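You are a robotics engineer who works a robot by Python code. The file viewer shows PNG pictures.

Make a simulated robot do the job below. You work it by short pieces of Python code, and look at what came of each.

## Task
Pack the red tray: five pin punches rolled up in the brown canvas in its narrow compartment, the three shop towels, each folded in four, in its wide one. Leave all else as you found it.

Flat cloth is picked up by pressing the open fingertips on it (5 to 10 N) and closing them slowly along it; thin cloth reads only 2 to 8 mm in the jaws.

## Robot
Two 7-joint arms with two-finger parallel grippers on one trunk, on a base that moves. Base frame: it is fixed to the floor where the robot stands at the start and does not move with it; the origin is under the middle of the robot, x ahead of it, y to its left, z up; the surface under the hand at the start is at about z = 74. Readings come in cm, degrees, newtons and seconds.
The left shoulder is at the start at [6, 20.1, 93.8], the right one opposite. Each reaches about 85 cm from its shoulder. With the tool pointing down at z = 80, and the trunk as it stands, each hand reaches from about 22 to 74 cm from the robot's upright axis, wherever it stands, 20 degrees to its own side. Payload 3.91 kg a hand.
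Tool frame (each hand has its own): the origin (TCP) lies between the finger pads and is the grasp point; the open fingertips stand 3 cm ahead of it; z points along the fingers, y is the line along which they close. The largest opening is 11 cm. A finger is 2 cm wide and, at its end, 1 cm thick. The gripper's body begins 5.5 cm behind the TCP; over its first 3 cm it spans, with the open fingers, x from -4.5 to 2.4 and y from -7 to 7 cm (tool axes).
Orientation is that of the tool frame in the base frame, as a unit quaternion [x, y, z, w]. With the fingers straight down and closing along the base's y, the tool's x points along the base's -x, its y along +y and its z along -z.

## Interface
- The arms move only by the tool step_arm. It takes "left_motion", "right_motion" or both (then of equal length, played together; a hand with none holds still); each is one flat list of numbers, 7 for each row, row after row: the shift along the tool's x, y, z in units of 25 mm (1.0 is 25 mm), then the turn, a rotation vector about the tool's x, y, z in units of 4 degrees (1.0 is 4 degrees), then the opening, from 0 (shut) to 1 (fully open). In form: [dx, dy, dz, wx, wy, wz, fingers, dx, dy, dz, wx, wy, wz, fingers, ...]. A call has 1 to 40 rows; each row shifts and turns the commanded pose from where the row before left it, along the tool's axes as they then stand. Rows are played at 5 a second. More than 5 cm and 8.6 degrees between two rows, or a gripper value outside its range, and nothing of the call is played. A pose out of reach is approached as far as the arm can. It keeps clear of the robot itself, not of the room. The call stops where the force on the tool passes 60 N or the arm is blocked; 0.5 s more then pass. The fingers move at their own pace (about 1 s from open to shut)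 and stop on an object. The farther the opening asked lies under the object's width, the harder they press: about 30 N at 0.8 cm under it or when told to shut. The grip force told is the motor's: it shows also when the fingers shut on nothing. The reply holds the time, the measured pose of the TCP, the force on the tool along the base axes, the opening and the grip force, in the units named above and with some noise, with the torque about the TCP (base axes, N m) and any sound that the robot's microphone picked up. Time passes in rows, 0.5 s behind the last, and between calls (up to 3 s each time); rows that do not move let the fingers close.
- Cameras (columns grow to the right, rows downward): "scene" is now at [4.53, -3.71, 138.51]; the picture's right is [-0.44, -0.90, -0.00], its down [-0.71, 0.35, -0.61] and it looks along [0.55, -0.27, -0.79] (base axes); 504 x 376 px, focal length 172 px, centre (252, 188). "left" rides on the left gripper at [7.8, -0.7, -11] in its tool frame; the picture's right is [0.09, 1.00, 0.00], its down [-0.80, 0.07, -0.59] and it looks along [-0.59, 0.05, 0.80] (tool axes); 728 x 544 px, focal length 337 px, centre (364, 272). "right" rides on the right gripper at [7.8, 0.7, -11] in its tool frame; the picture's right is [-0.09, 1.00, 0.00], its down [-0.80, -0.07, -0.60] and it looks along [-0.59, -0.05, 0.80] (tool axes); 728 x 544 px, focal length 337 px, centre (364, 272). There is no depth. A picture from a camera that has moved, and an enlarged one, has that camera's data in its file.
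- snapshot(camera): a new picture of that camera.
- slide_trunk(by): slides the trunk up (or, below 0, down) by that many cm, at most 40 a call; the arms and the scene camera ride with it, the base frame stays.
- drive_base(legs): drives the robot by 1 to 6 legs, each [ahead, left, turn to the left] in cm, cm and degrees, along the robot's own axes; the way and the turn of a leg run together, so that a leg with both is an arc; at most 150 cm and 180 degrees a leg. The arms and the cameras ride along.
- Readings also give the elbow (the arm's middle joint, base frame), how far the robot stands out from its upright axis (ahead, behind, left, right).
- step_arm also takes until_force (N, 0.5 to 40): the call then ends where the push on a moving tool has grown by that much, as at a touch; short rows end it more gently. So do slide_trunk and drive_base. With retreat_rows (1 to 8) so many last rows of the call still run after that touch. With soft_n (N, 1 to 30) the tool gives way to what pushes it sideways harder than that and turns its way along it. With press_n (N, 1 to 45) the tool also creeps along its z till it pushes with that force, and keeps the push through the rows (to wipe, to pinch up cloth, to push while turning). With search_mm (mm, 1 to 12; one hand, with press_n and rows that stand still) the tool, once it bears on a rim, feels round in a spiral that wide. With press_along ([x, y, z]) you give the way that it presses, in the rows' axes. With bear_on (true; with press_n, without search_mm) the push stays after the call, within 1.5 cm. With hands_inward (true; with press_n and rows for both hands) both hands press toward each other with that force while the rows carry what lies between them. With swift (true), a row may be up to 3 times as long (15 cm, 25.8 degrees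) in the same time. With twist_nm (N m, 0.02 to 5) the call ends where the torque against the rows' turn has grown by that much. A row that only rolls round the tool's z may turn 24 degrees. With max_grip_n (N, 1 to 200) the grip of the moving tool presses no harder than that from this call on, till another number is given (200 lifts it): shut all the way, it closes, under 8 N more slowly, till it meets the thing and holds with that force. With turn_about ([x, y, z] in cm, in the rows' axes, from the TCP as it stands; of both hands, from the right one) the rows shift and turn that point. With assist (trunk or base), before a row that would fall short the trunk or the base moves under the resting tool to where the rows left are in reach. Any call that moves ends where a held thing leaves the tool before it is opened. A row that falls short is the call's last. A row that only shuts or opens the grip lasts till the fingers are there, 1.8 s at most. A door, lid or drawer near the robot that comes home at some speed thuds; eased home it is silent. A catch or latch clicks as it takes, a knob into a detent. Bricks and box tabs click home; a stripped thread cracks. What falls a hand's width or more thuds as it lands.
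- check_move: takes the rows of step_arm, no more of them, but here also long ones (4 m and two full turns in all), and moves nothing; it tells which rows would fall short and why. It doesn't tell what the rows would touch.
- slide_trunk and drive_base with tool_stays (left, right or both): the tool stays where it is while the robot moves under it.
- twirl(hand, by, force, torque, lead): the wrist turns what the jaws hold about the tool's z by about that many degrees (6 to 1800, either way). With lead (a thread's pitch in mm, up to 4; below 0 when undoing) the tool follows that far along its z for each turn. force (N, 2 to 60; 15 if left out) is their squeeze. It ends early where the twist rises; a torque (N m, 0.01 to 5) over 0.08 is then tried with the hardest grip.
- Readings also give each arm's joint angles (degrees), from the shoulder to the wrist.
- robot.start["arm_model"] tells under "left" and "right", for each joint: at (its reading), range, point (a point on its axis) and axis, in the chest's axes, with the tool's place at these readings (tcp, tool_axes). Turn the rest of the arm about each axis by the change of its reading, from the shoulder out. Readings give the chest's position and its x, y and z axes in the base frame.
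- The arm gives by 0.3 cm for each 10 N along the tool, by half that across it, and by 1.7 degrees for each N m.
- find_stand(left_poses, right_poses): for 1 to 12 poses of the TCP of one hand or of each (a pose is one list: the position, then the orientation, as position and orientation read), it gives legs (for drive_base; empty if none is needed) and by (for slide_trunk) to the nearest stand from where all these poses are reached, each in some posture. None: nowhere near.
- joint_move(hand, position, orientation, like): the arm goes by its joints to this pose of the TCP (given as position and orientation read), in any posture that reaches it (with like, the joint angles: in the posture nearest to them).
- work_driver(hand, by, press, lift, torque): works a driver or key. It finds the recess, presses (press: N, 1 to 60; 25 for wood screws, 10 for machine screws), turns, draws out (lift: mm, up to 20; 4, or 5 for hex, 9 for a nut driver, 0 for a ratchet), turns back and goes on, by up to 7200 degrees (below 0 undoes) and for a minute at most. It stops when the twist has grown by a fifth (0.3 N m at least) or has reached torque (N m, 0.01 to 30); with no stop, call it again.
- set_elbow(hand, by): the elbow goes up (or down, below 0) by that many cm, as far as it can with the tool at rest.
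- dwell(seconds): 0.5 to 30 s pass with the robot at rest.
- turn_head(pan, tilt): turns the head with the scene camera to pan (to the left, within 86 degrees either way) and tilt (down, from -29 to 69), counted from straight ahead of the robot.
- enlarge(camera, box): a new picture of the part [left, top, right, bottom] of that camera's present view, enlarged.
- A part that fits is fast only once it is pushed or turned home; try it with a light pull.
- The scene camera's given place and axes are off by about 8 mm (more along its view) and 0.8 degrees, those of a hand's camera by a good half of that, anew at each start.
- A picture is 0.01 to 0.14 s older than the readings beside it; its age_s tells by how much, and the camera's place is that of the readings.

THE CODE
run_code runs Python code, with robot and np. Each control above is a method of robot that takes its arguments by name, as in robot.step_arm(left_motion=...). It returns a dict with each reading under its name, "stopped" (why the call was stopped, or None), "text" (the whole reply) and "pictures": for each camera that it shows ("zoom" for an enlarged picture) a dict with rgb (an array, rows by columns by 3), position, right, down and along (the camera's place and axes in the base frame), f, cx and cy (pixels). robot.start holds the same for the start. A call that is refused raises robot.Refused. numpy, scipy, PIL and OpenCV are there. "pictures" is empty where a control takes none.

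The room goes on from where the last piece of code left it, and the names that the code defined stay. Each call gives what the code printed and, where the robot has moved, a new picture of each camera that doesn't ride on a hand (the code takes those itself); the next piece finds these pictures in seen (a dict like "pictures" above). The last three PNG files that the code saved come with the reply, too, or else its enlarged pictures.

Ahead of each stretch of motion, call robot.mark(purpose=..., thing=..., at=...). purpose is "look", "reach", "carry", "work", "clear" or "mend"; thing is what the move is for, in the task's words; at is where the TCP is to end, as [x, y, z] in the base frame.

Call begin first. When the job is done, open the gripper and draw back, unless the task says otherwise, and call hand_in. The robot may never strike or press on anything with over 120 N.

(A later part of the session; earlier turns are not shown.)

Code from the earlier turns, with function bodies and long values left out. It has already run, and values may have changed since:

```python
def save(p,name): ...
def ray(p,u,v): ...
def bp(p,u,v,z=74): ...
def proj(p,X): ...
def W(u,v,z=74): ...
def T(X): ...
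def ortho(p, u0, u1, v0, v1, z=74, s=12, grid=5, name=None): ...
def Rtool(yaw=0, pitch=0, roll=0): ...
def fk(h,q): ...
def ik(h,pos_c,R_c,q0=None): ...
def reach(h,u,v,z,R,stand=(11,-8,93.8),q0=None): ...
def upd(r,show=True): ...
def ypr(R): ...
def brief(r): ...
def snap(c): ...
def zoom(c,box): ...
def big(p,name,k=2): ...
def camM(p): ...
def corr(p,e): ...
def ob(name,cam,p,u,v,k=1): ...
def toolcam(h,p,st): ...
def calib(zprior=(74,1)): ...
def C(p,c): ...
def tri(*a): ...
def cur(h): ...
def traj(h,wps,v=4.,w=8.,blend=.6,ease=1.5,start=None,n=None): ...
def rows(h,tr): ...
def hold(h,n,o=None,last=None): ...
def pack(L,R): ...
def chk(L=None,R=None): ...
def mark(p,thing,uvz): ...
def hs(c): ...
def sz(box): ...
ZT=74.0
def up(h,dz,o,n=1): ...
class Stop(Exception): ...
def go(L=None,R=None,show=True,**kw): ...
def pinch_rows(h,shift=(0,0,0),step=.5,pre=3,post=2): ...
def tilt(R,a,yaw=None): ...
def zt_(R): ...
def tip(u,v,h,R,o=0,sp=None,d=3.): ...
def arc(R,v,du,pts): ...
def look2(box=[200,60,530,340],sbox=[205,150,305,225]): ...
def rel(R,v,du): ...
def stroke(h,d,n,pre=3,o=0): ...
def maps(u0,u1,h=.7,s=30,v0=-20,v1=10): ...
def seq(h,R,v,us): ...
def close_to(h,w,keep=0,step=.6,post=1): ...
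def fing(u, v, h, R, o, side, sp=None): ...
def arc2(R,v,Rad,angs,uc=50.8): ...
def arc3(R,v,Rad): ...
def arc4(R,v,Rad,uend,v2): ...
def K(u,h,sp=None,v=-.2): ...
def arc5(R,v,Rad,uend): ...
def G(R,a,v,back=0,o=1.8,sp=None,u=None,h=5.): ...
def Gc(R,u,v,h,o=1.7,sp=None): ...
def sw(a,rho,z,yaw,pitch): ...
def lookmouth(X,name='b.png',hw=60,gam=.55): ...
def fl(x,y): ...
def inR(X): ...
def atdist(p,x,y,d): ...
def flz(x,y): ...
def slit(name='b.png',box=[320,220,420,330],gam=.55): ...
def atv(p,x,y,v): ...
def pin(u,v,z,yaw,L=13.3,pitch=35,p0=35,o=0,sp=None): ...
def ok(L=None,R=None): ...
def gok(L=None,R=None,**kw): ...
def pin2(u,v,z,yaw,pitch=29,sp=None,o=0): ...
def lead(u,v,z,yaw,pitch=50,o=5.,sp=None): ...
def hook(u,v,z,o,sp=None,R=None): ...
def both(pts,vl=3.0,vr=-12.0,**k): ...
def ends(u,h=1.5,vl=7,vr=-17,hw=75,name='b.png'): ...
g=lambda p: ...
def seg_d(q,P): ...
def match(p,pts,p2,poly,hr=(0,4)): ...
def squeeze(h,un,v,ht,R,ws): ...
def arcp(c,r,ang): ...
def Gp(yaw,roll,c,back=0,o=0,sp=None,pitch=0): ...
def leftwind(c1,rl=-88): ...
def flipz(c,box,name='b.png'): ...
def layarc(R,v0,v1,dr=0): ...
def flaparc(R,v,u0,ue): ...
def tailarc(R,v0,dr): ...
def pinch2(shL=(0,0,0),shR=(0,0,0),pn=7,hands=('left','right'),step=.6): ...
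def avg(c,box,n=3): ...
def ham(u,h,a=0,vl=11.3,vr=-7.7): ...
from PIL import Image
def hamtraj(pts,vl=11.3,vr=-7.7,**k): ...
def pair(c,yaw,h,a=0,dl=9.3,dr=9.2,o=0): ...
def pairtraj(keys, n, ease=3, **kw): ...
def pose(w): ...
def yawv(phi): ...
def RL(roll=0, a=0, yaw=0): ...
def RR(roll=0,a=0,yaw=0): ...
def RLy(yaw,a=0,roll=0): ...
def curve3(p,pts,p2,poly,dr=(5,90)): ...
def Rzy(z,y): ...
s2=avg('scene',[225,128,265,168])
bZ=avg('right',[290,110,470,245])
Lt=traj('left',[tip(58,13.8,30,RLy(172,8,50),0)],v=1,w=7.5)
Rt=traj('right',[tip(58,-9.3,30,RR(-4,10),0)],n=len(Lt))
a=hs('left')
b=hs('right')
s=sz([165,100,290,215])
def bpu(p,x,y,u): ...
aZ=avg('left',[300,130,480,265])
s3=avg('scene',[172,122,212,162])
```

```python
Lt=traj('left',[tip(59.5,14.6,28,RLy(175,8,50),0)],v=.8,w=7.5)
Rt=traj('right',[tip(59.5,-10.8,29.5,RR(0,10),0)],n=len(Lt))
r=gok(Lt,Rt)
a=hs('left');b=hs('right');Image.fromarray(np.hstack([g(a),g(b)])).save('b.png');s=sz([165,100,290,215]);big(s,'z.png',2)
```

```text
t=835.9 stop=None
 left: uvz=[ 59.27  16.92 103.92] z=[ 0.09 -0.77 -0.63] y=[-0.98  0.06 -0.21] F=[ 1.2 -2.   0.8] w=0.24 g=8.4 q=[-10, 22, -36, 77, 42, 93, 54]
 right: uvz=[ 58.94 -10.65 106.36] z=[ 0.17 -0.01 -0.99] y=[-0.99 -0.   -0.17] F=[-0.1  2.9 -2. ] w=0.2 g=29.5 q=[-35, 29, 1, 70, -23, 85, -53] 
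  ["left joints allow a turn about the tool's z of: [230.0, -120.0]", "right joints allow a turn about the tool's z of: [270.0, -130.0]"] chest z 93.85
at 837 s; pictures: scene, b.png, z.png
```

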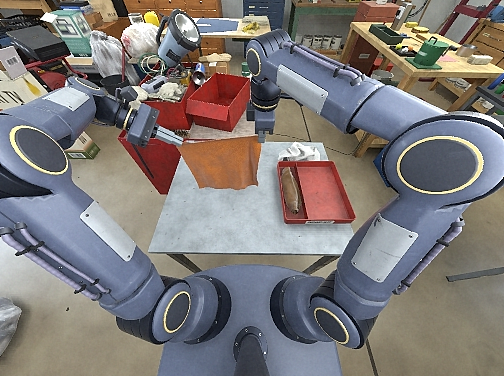

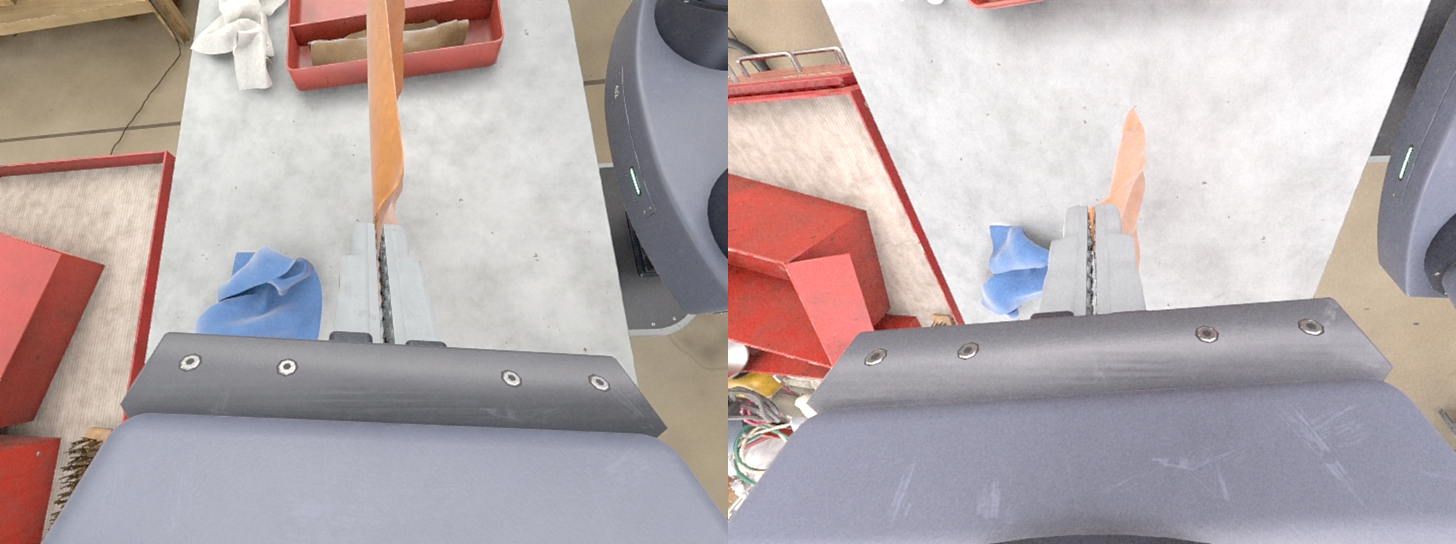

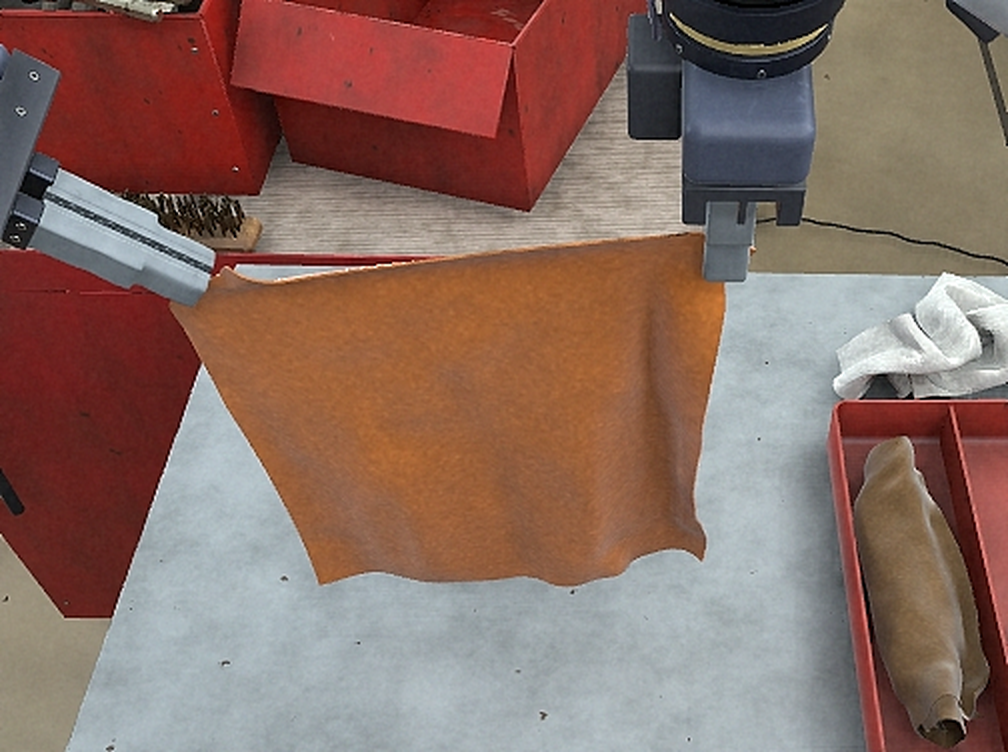

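```python
print(tri((s,703/2,561/2),(b,1133-728,106)))
for u_ in (58.5,59.5,60.5): print(bpu(s,320/2,584/2,u_).round(1),bpu(s,232/2,268/2,u_).round(1),bpu(s,755/2,250/2,u_).round(1))
def two(pts,vc,sep,fL,fR,dh=0,du=0,**k):
    # pts: (u,h,a[,vc]); fL,fR: a->rotation
    wl=[tip(p[0]+(du if len(p)<5 else p[4]),(p[3] if len(p)>3 else vc)+sep/2,p[1]+dh*min(1,p[1]/12),fL(p[2]),0) for p in pts];wr=[tip(p[0],(p[3] if len(p)>3 else vc)-sep/2,p[1],fR(p[2]),0) for p in pts]
    Lt=traj('left',wl,**k);Rt=traj('right',wr,n=len(Lt),**{x:y for x,y in k.items() if x!='n'});return Lt,Rt
fL=lambda a:RLy(175,a,50);fR=lambda a:RR(0,a)
Lt,Rt=two([(63.5,28.5,10,1),(63,25.5,10,0),(54,18,15,-1),(42,10,20,-1)],-1,25.0,fL,fR,dh=-1,v=2.2,blend=.9,ease=2)
print(len(Lt),ok(Lt,Rt))
```

```text
(array([ 59.28, -10.76,  79.42]), np.float64(0.26))
[58.5 14.6 77.7] [ 58.5  12.6 103.7] [ 58.5 -11.9 105.1]
[59.5 15.2 76.3] [ 59.5  13.1 102.9] [ 59.5 -12.  104.3]
[60.5 15.7 74.8] [ 60.5  13.5 102.1] [ 60.5 -12.1 103.5]
18 True
at 839 s; pictures: scene
```

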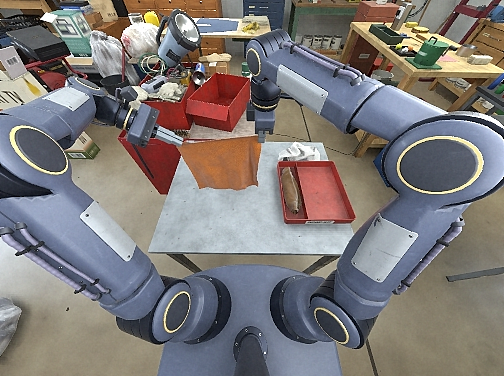

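```python
mark('work','orange shop towel',(41,-13.5,87))
Lt,Rt=two([(63.5,27.5,10,.8),(63.5,24.3,10,0),(54.5,17.5,15,-1),(42,10,20,-1)],-1,25.0,fL,fR,dh=.7,v=2.2,blend=.9,ease=2)
r=gok(Lt,Rt)
a=hs('left');b=hs('right');Image.fromarray(np.hstack([g(a),g(b)])).save('b.png');s=sz([180,160,290,242]);big(s,'z.png',2)
ortho(s,42,70,-18,16,z=ZT+.1,s=24,grid=2,name='a.png');
```

```text
t=842.5 stop=None
 left: uvz=[41.3  13.75 86.43] z=[ 0.22 -0.76 -0.61] y=[-0.92  0.05 -0.4 ] F=[1.4 0.1 0.4] w=0.24 g=9.7 q=[-1, 8, -39, 132, 44, 61, 7]
 right: uvz=[ 41.01 -13.55  86.85] z=[ 0.34  0.01 -0.94] y=[-0.94 -0.   -0.34] F=[ 0.3  1.4 -1.6] w=0.2 g=29.9 q=[-46, 13, 0, 134, -45, 41, -11] 
  ["left joints allow a turn about the tool's z of: [180.0, -190.0]", "right joints allow a turn about the tool's z of: [250.0, -170.0]"] chest z 93.85
at 843 s; pictures: scene, b.png, z.png, a.png
```

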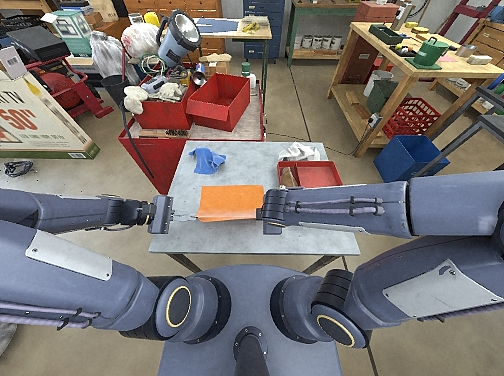

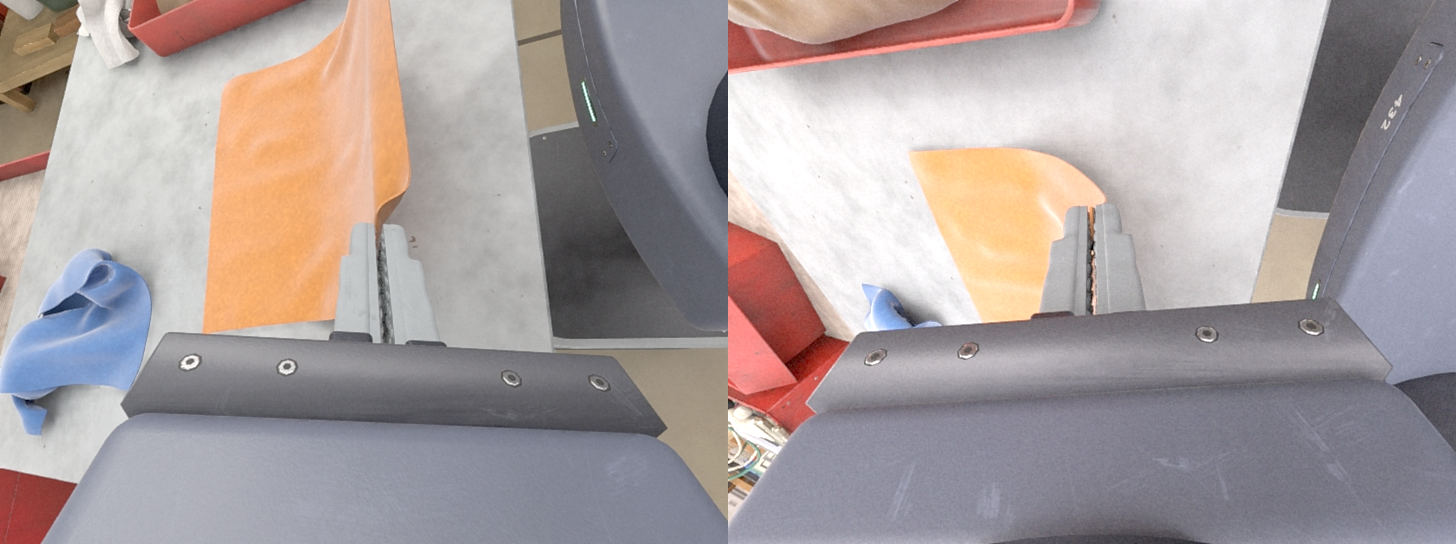

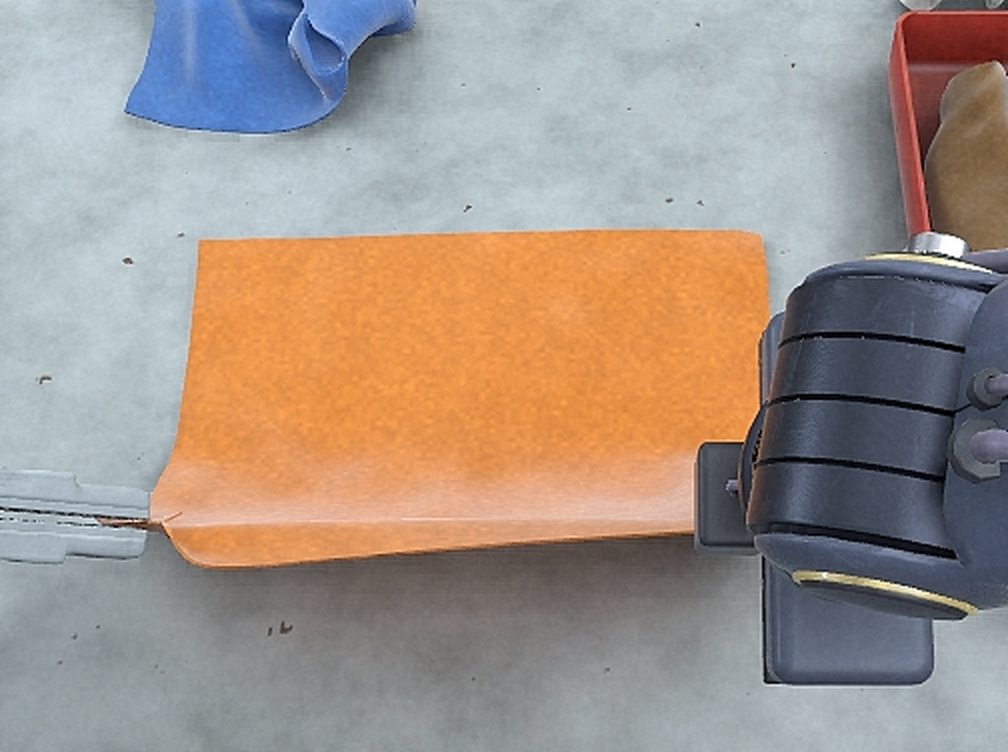

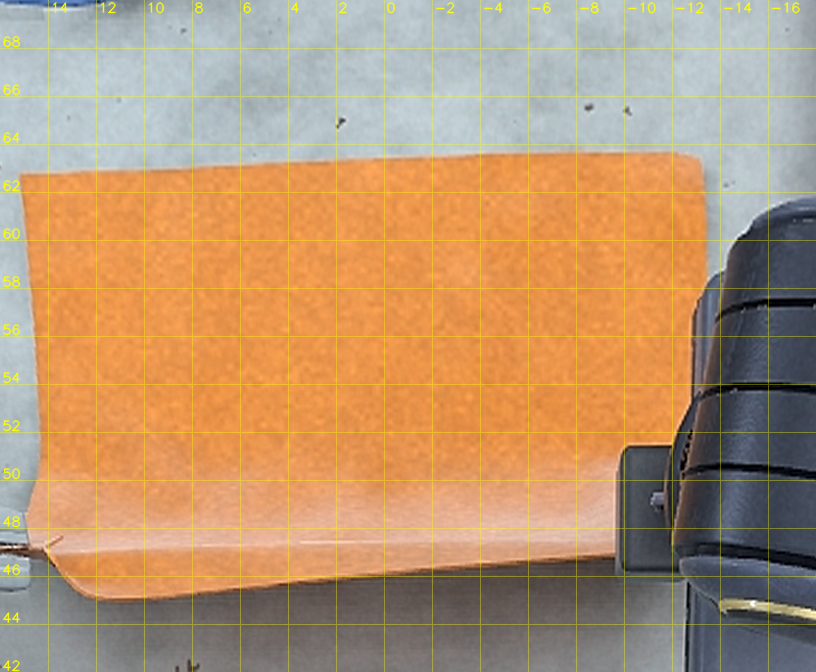

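```python
mark('work','orange shop towel',(63,-12.1,78.8))
Rt=traj('right',[tip(48.5,-12.9,11.5,RR(0,-5),0),tip(56,-12.3,8.3,RR(0,-30),0),tip(61.2,-12.1,2.8,RR(0,-40),0)],v=1.8,blend=1,ease=2)
Lt=traj('left',[tip(48.2,12.1,11.8,RLy(175,-5,48),0),tip(55.4,12.7,8.5,RLy(175,-22,44),0),tip(60.6,12.9,3.0,RLy(175,-26,40),0)],v=1.8,blend=1,ease=2,n=len(Rt))
r=gok(Lt,Rt)
a=hs('left');b=hs('right');Image.fromarray(np.hstack([g(a),g(b)])).save('b.png');s=sz([180,160,290,242]);big(s,'z.png',2)
ortho(s,42,70,-18,18,z=ZT+.3,s=24,grid=2,name='a.png');
```

```text
t=846.6 stop=None
 left: uvz=[61.67 14.8  79.1 ] z=[-0.33 -0.64 -0.69] y=[-0.92  0.07  0.38] F=[ 1.4 -0.9  0.3] w=0.24 g=9.1 q=[-3, 57, -36, 68, 40, 93, 62]
 right: uvz=[ 63.17 -12.18  79.04] z=[-0.64  0.   -0.77] y=[-0.77  0.01  0.64] F=[ 0.5  1.6 -1.1] w=0.2 g=29.9 q=[-14, 75, 1, 39, -6, 109, -67] 
  ["left joints allow a turn about the tool's z of: [290.0, -120.0]", "right joints allow a turn about the tool's z of: [260.0, -110.0]"] chest z 93.95
at 847 s; pictures: scene, b.png, z.png, a.png
```

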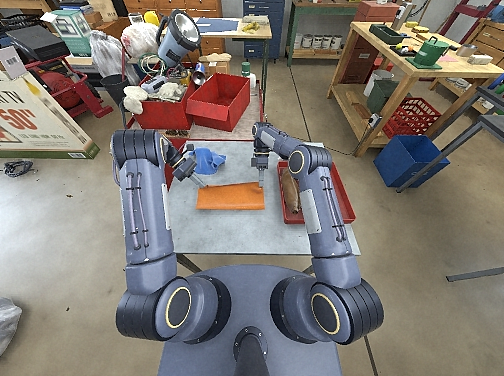

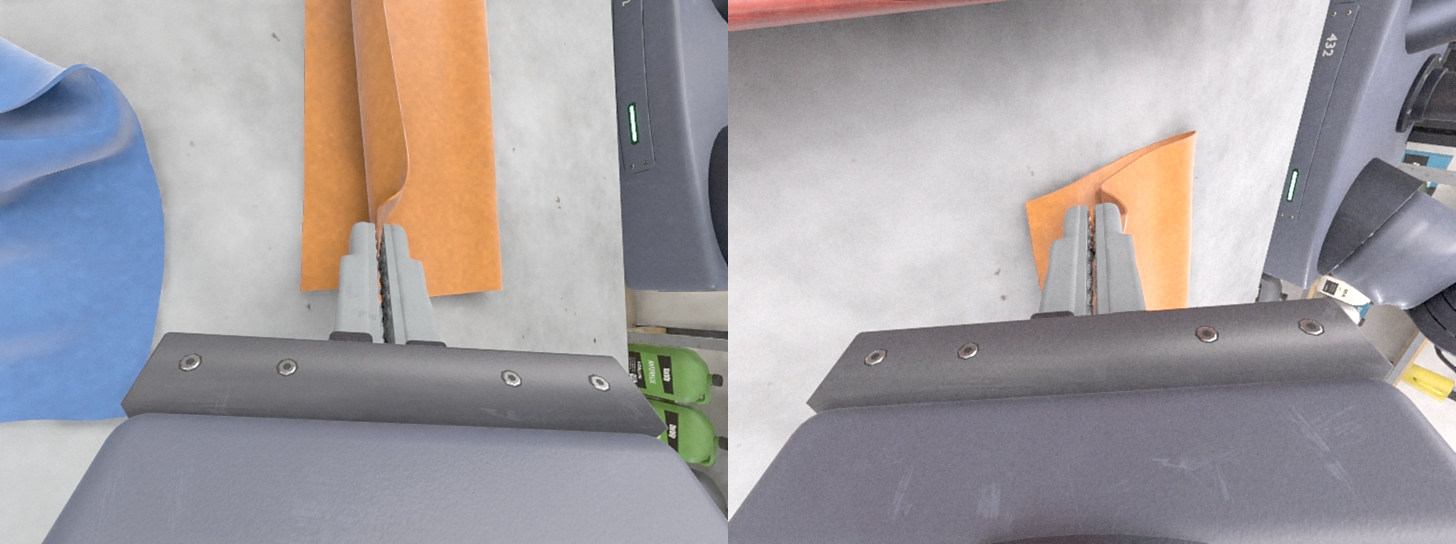

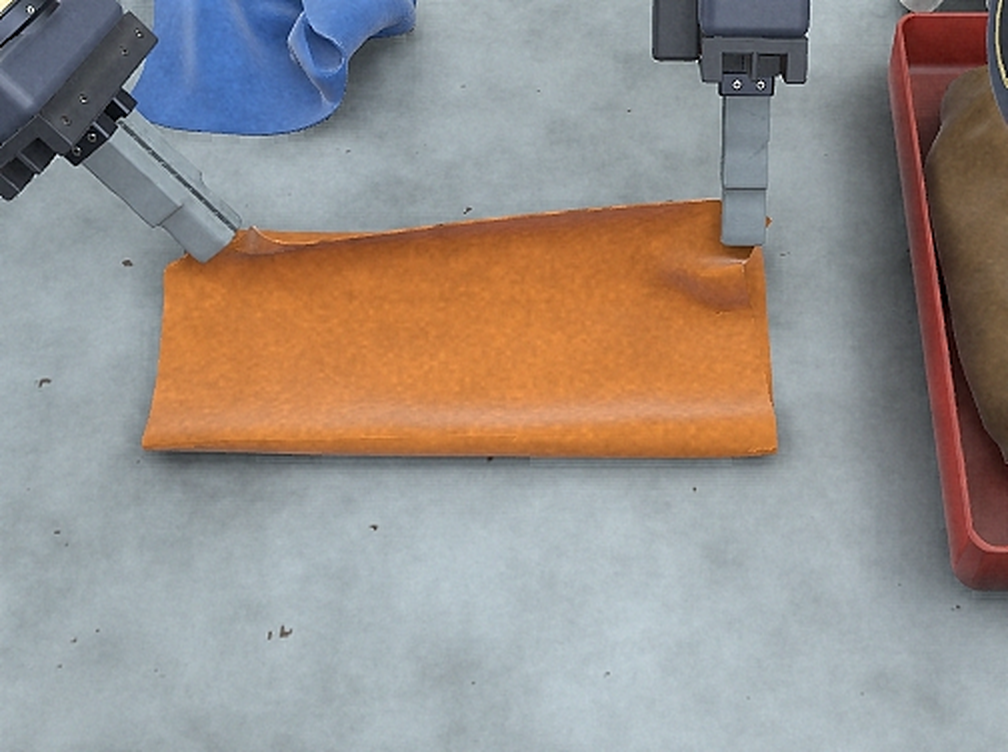

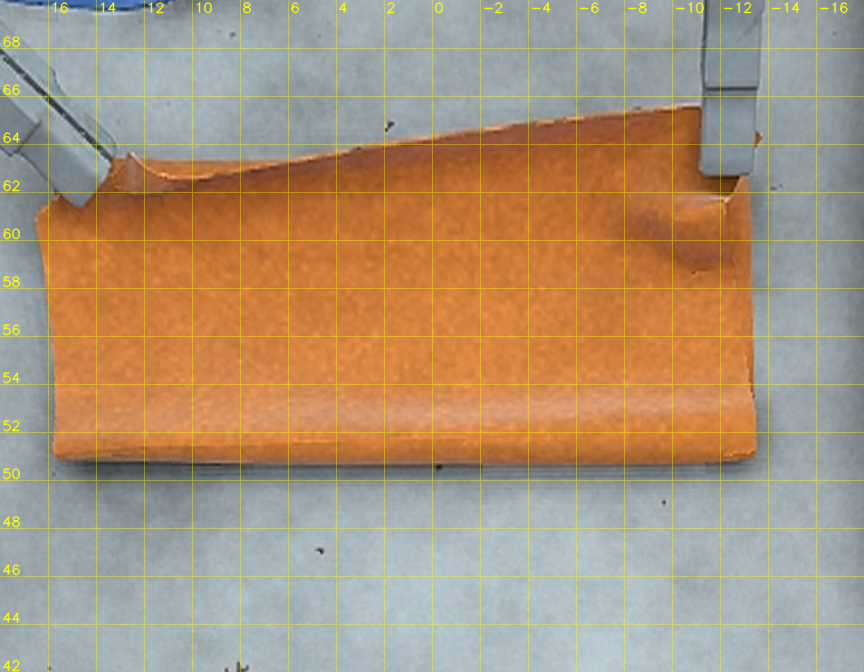

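```python
RrF=RR(0,-42);RlF=RLy(175,-26,40)
Rt=traj('right',[tip(62.0,-12.2,1.55,RrF,0)],v=.6);Lt=traj('left',[tip(61.0,12.6,1.75,RlF,0)],n=len(Rt))
r=gok(Lt,Rt,show=False)
mark('clear','orange shop towel',(66,-8,86))
def backoff(h,d,o,dv=(0,0,0)):
    p,R=cur(h);return (p-d*zt_(R)+np.array(dv),R,o)
r=go([backoff('left',0,1.8)]*1,[backoff('right',0,1.6)]*1,show=False)
Rt=traj('right',[backoff('right',3,1.8,(.8,0,0)),tip(66,-9,7,RR(0,-20,20),3)],v=2)
Lt=traj('left',[backoff('left',3,2.2,(1,0,0)),tip(60,14,9,RLy(140,-8,20),3)],v=2,n=len(Rt))
r=gok(Lt,Rt)
a=hs('left');b=hs('right');Image.fromarray(np.hstack([g(a),g(b)])).save('b.png');s=sz([180,160,290,242]);big(s,'z.png',2)
ortho(s,44,70,-18,18,z=ZT+.3,s=24,grid=2,name='a.png');
```

```text
7 right hand would fall short: row 2, 3, 4 (row 2: joint 6 at its end (1 is at the shoulder); short by 1.8 cm and 0.0 degrees; another posture of the arm reaches the last pose; with assist the robot looks for a place from which the rows are in reach)
Traceback (most recent call last):
  File "code307", line 10, in <module>
    r=gok(Lt,Rt)
  File "code136", line 9, in gok
    if not ok(L,R): raise Stop('check failed')
                    ^^^^^^^^^^^^^^^^^^^^^^^^^^
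Stop: check failed
at 849 s; pictures: scene
```

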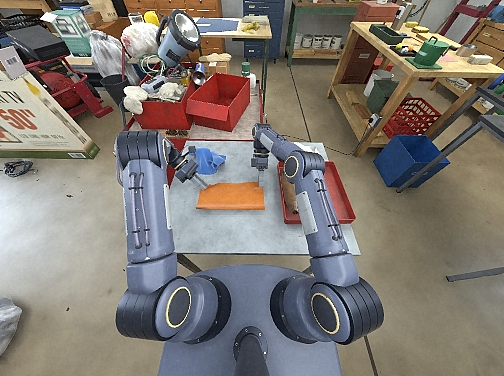

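```python
Rt=traj('right',[tip(63.8,-12.2,3.4,RR(0,-27),1.8),tip(66,-9,7,RR(0,-8,20),3)],v=2)
Lt=traj('left',[backoff('left',3,2.2,(1,0,0)),tip(60,14,9,RLy(140,-8,20),3)],v=2,n=len(Rt))
r=gok(Lt,Rt)
a=hs('left');b=hs('right');Image.fromarray(np.hstack([g(a),g(b)])).save('b.png');s=sz([180,160,290,242]);big(s,'z.png',2)
ortho(s,44,70,-18,18,z=ZT+.3,s=24,grid=2,name='a.png');
```

```text
Traceback (most recent call last):
  File "code308", line 3, in <module>
    r=gok(Lt,Rt)
  File "code136", line 10, in gok
    return go(L,R,**kw)
  File "code16", line 5, in go
    r=_go(L,R,show,**kw)
  File "code11", line 60, in go
    r=upd(robot.step_arm(**k),show and i+40>=n)
          ~~~~~~~~~~~~~~^^^^^
Refused: row 3 steps farther than a row can; nothing moved
at 849 s; pictures: scene
```

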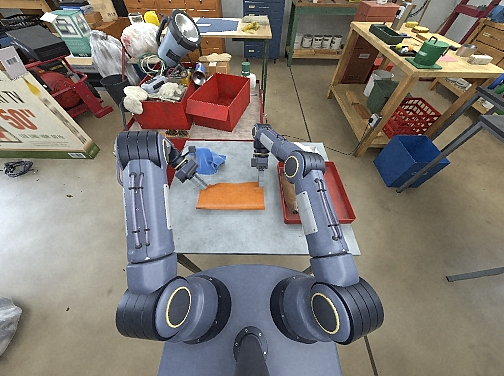

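```python
def duo(wl,wr,**k):
    n=max(len(traj('left',wl,**k)),len(traj('right',wr,**k)))
    return traj('left',wl,n=n,**k),traj('right',wr,n=n,**k)
Lt,Rt=duo([backoff('left',3,2.2,(1,0,0)),tip(60,14,9,RLy(140,-8,20),3)],[tip(63.8,-12.2,3.4,RR(0,-27),1.8),tip(66,-9,7,RR(0,-8,20),3)],v=2,w=7.5)
r=gok(Lt,Rt)
a=hs('left');b=hs('right');Image.fromarray(np.hstack([g(a),g(b)])).save('b.png');s=sz([180,160,290,242]);big(s,'z.png',2)
ortho(s,44,70,-18,18,z=ZT+.3,s=24,grid=2,name='a.png');
```

```text
t=851.2 stop=None
 left: uvz=[60.46 15.03 85.8 ] z=[-0.13 -0.34 -0.93] y=[-0.79  0.61 -0.11] F=[0.5 0.2 0.8] w=2.88 g=0.1 q=[-17, 38, -36, 84, 21, 73, 30]
 right: uvz=[66.37 -8.85 83.96] z=[-0.14 -0.05 -0.99] y=[-0.93 -0.34  0.14] F=[ 0.4  0.4 -1.4] w=2.88 g=0.1 q=[-22, 59, 2, 59, -19, 80, -79] 
  ["left joints allow a turn about the tool's z of: [260.0, -170.0]", "right joints allow a turn about the tool's z of: [280.0, -100.0]"] chest z 93.95
at 851 s; pictures: scene, b.png, z.png, a.png
```

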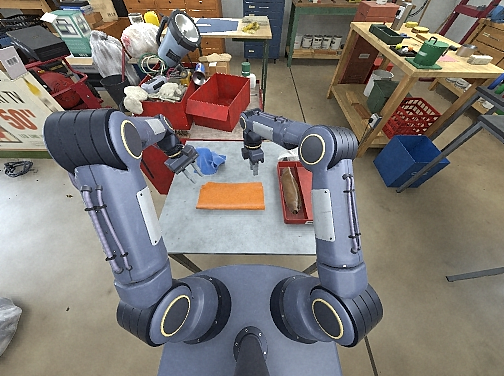

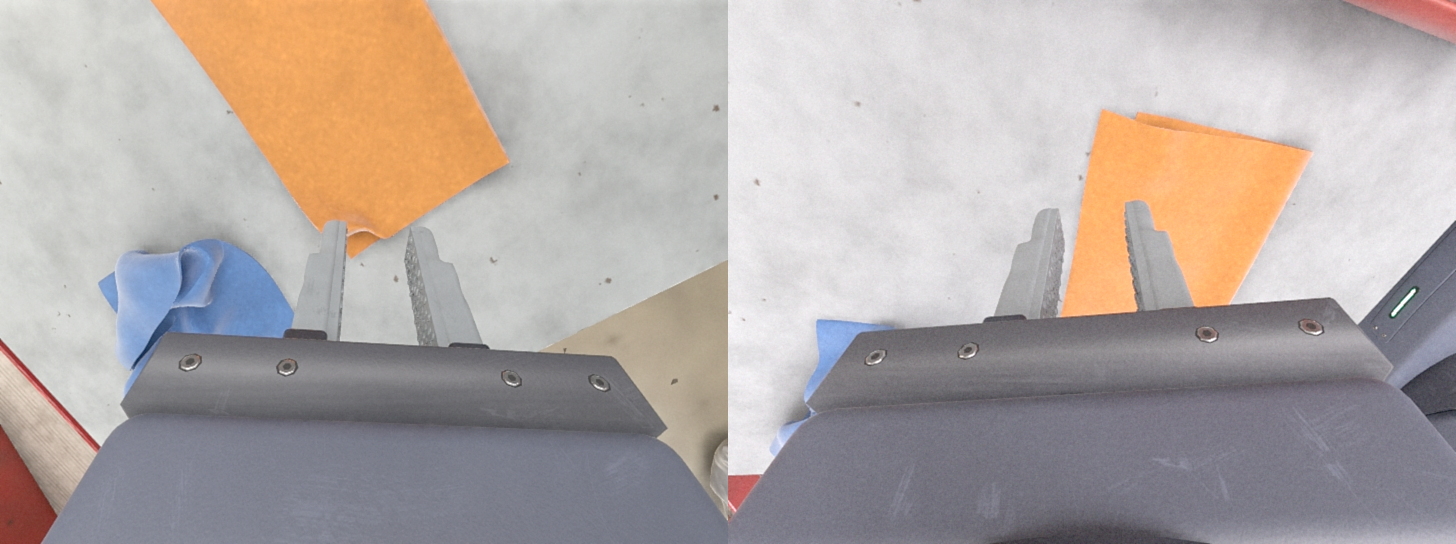

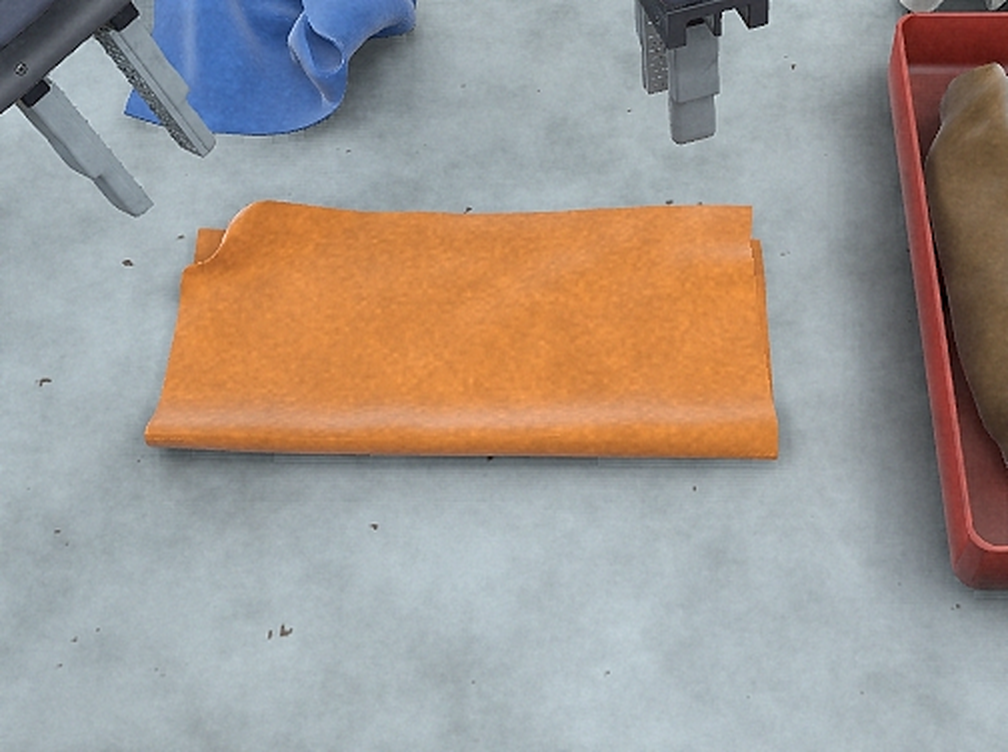

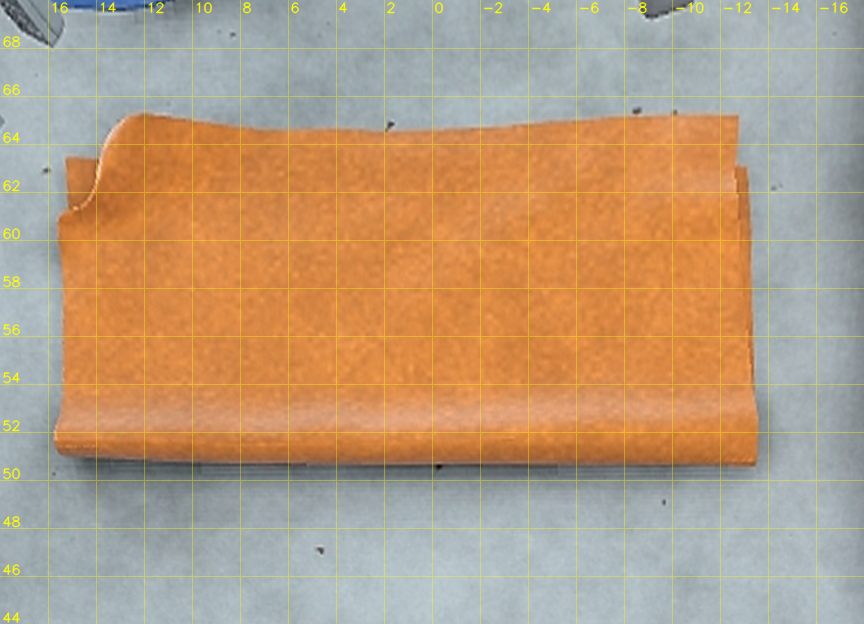

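```python
aZ=avg('left',[290,190,410,280]);s3=avg('scene',[194,174,218,192]);Image.fromarray(np.hstack([g(aZ),np.array(Image.fromarray(s3['rgb']).resize((728,544),Image.LANCZOS))])).save('b.png')
```

```text
at 851 s; pictures: b.png
```

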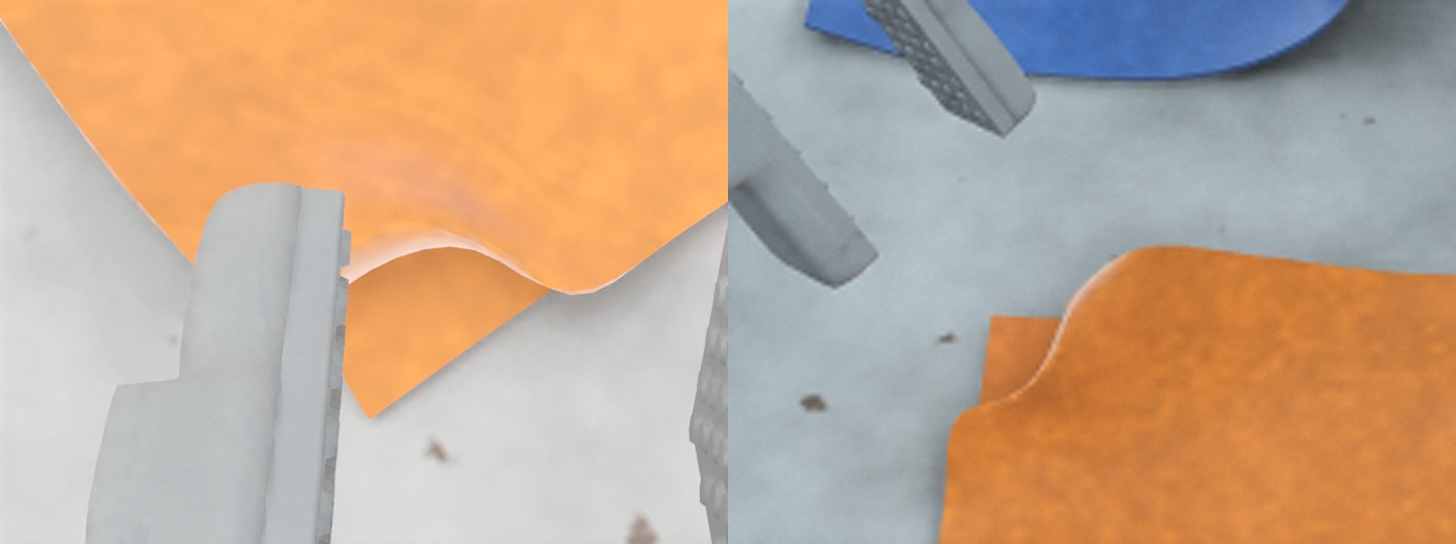

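```python
mark('reach','orange shop towel',(57.3,1.1,77.3))
R180=Rtool(180)
Rt=traj('right',[tip(57.3,1.1,5,R180,5)],v=2.5,w=8)
if not ok(None,Rt):
    Rt=traj('right',[tip(57.3,-2,5,R180,5)],v=2.5,w=8)
r=gok(None,Rt)
b=hs('right');Image.fromarray(g(b)).save('b.png')
```

```text
t=853.9 stop=None
 left: uvz=[60.42 15.08 85.78] z=[-0.13 -0.34 -0.93] y=[-0.79  0.61 -0.11] F=[0.9 0.4 0.8] w=2.88 g=0.2 q=[-17, 38, -36, 84, 21, 73, 30]
 right: uvz=[57.36  1.09 82.03] z=[-0. -0. -1.] y=[-0. -1.  0.] F=[ 0.2  0.6 -1.6] w=4.88 g=0.0 q=[-28, 56, 15, 78, -32, 64, -124] 
  ["right joints allow a turn about the tool's z of: [350.0, -60.0]"] chest z 93.89
at 854 s; pictures: scene, b.png
```

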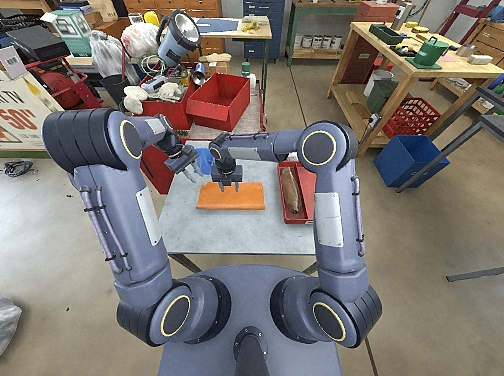

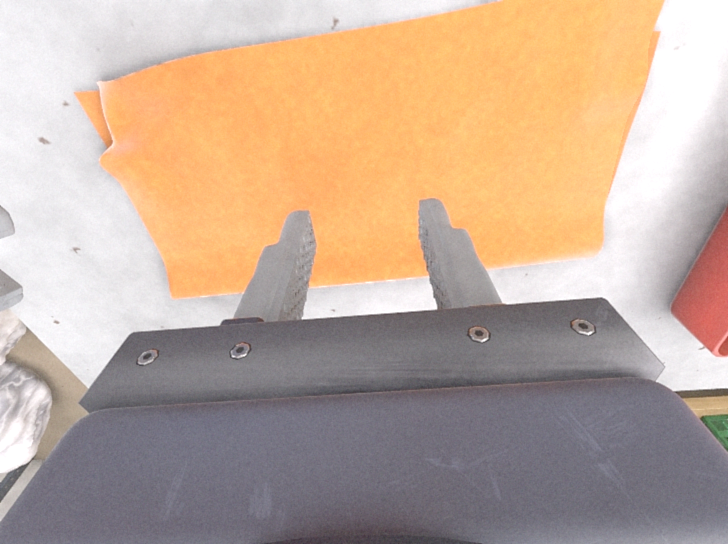

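```python
bZ=avg('right',[55,65,185,185]);im=bZ['rgb'].astype(float);Image.fromarray(np.hstack([np.clip((im-90)*1.7,0,255).astype(np.uint8),np.clip((aZ['rgb'].astype(float)-60)*1.7,0,255).astype(np.uint8)])).save('b.png')
```

```text
at 854 s; pictures: b.png
```

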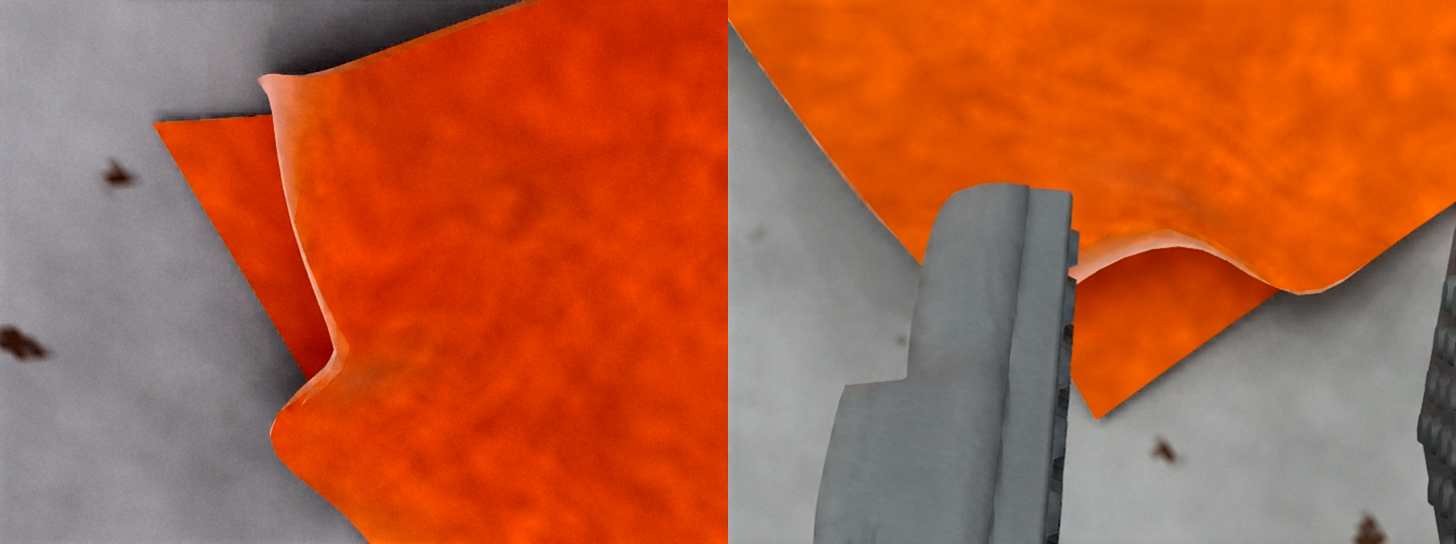

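```python
r=gok(None,traj('right',[tip(57.3,1.2,1.5,R180,4.6),tip(57.3,1.2,0.45,R180,4.6,.7)],v=1.8),until_force=6,show=False)
mark('work','orange shop towel',(57.3,1.2,77.5))
r=pinch2(pn=8,hands=('right',),step=.5)
a=hs('left');b=hs('right');Image.fromarray(np.hstack([g(a),g(b)])).save('b.png');s=sz([185,165,275,225]);big(s,'z.png',2)
```

```text
{'right': (0.24, 29.7, array([57.4 ,  1.25, 77.21]))}
at 860 s; pictures: scene, b.png, z.png
```

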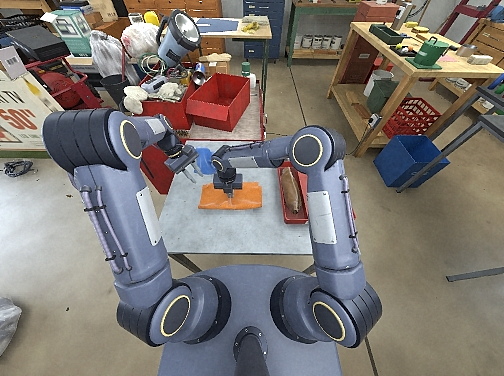

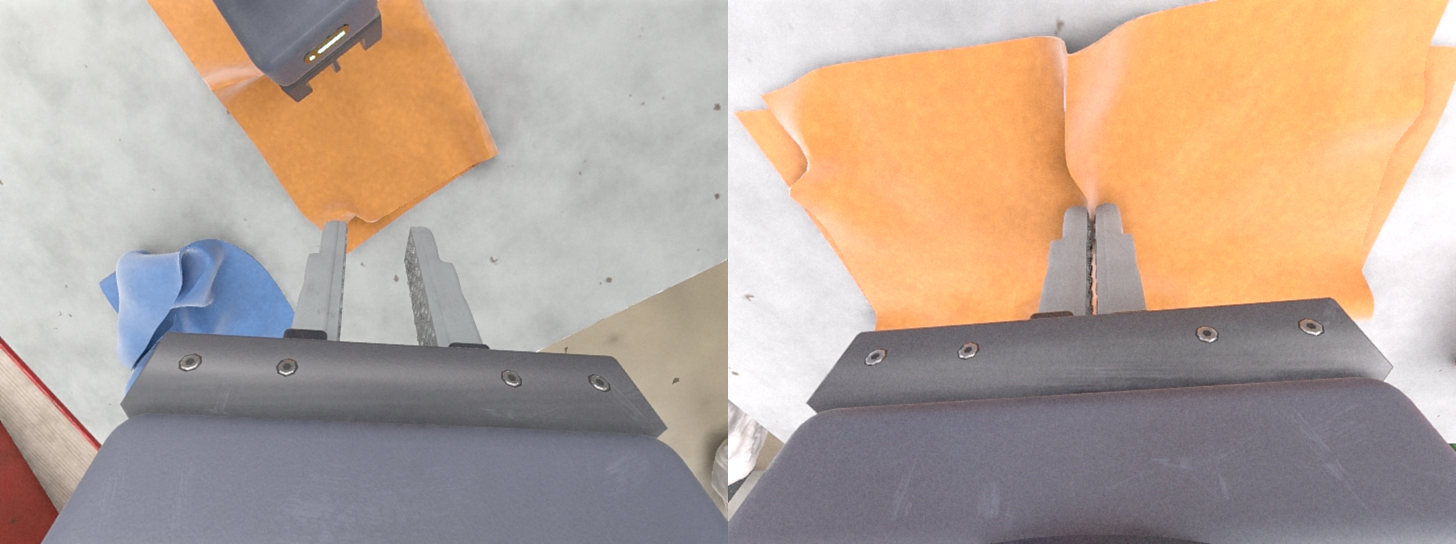

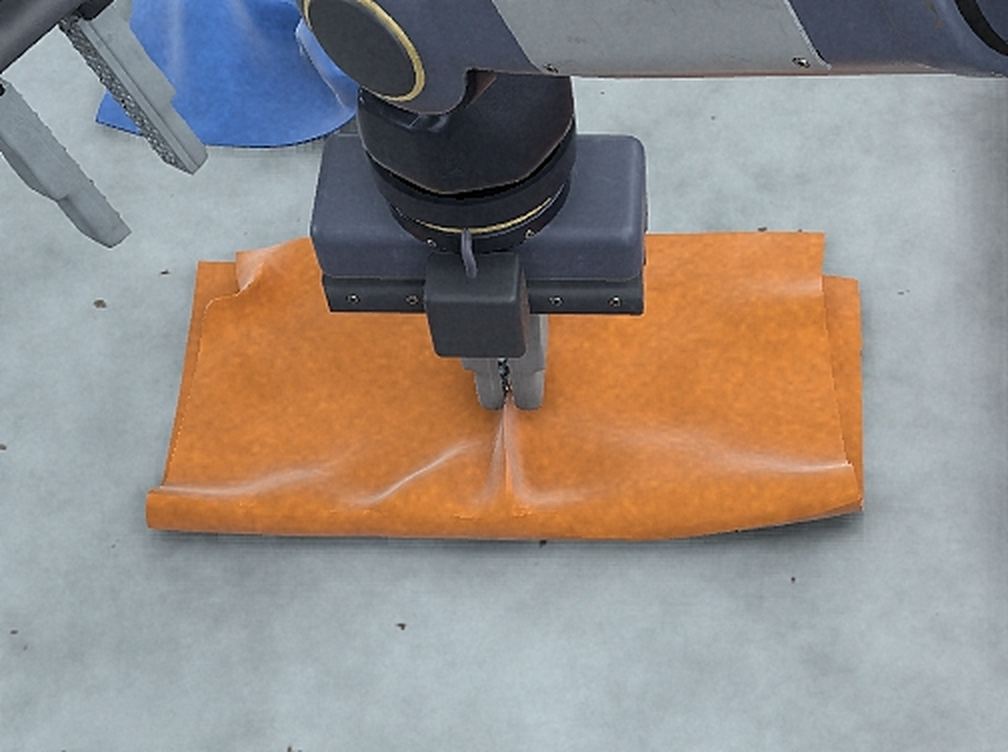

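```python
mark('mend','orange shop towel',(57.3,1.2,77.3))
p,R=cur('right')
r=go(None,[(p,R,w_) for w_ in (.7,1.4,2.1,2.8,3.5,4.2,4.7,4.7)],press_n=2.5,show=False)
mark('reach','orange shop towel',(58,-11.5,77.3))
R0_=Rtool(0)
Lt,Rt=duo([tip(59,10,9,RLy(120,-3,10),3),tip(58,-6,7,RLy(95),2.8),tip(58,-11.3,4.5,R0_,2.8)],[tip(57.4,1.2,3,R180,4.7,1.5),tip(60,-10,11,R180,4),tip(62,-32,15,R180,4)],v=3.5,w=7.5)
# let the right hand lead
Lt=hold('left',3)+Lt
r=gok(Lt,Rt)
a=hs('left');Image.fromarray(g(a)).save('b.png');s=sz([185,165,275,225]);big(s,'z.png',2)
ortho(a,48,68,-18,0,z=ZT+.2,s=36,grid=1,name='a.png');
```

```text
t=867.3 stop=None
 left: uvz=[ 58.05 -11.31  81.43] z=[-0.    0.01 -1.  ] y=[-0.    1.    0.01] F=[1.4 0.4 1. ] w=2.88 g=0.1 q=[-48, 53, -26, 84, 3, 56, 28]
 right: uvz=[ 62.15 -32.03  91.69] z=[ 0.    0.01 -1.  ] y=[ 0.01 -1.   -0.01] F=[-0.   1.1 -1.5] w=4.04 g=0.2 q=[8, 29, 16, 83, -28, 74, -165] 
  ["left joints allow a turn about the tool's z of: [240.0, -180.0]", "right joints allow a turn about the tool's z of: [360.0, -10.0]"] chest z 93.87
at 867 s; pictures: scene, b.png, z.png, a.png
```

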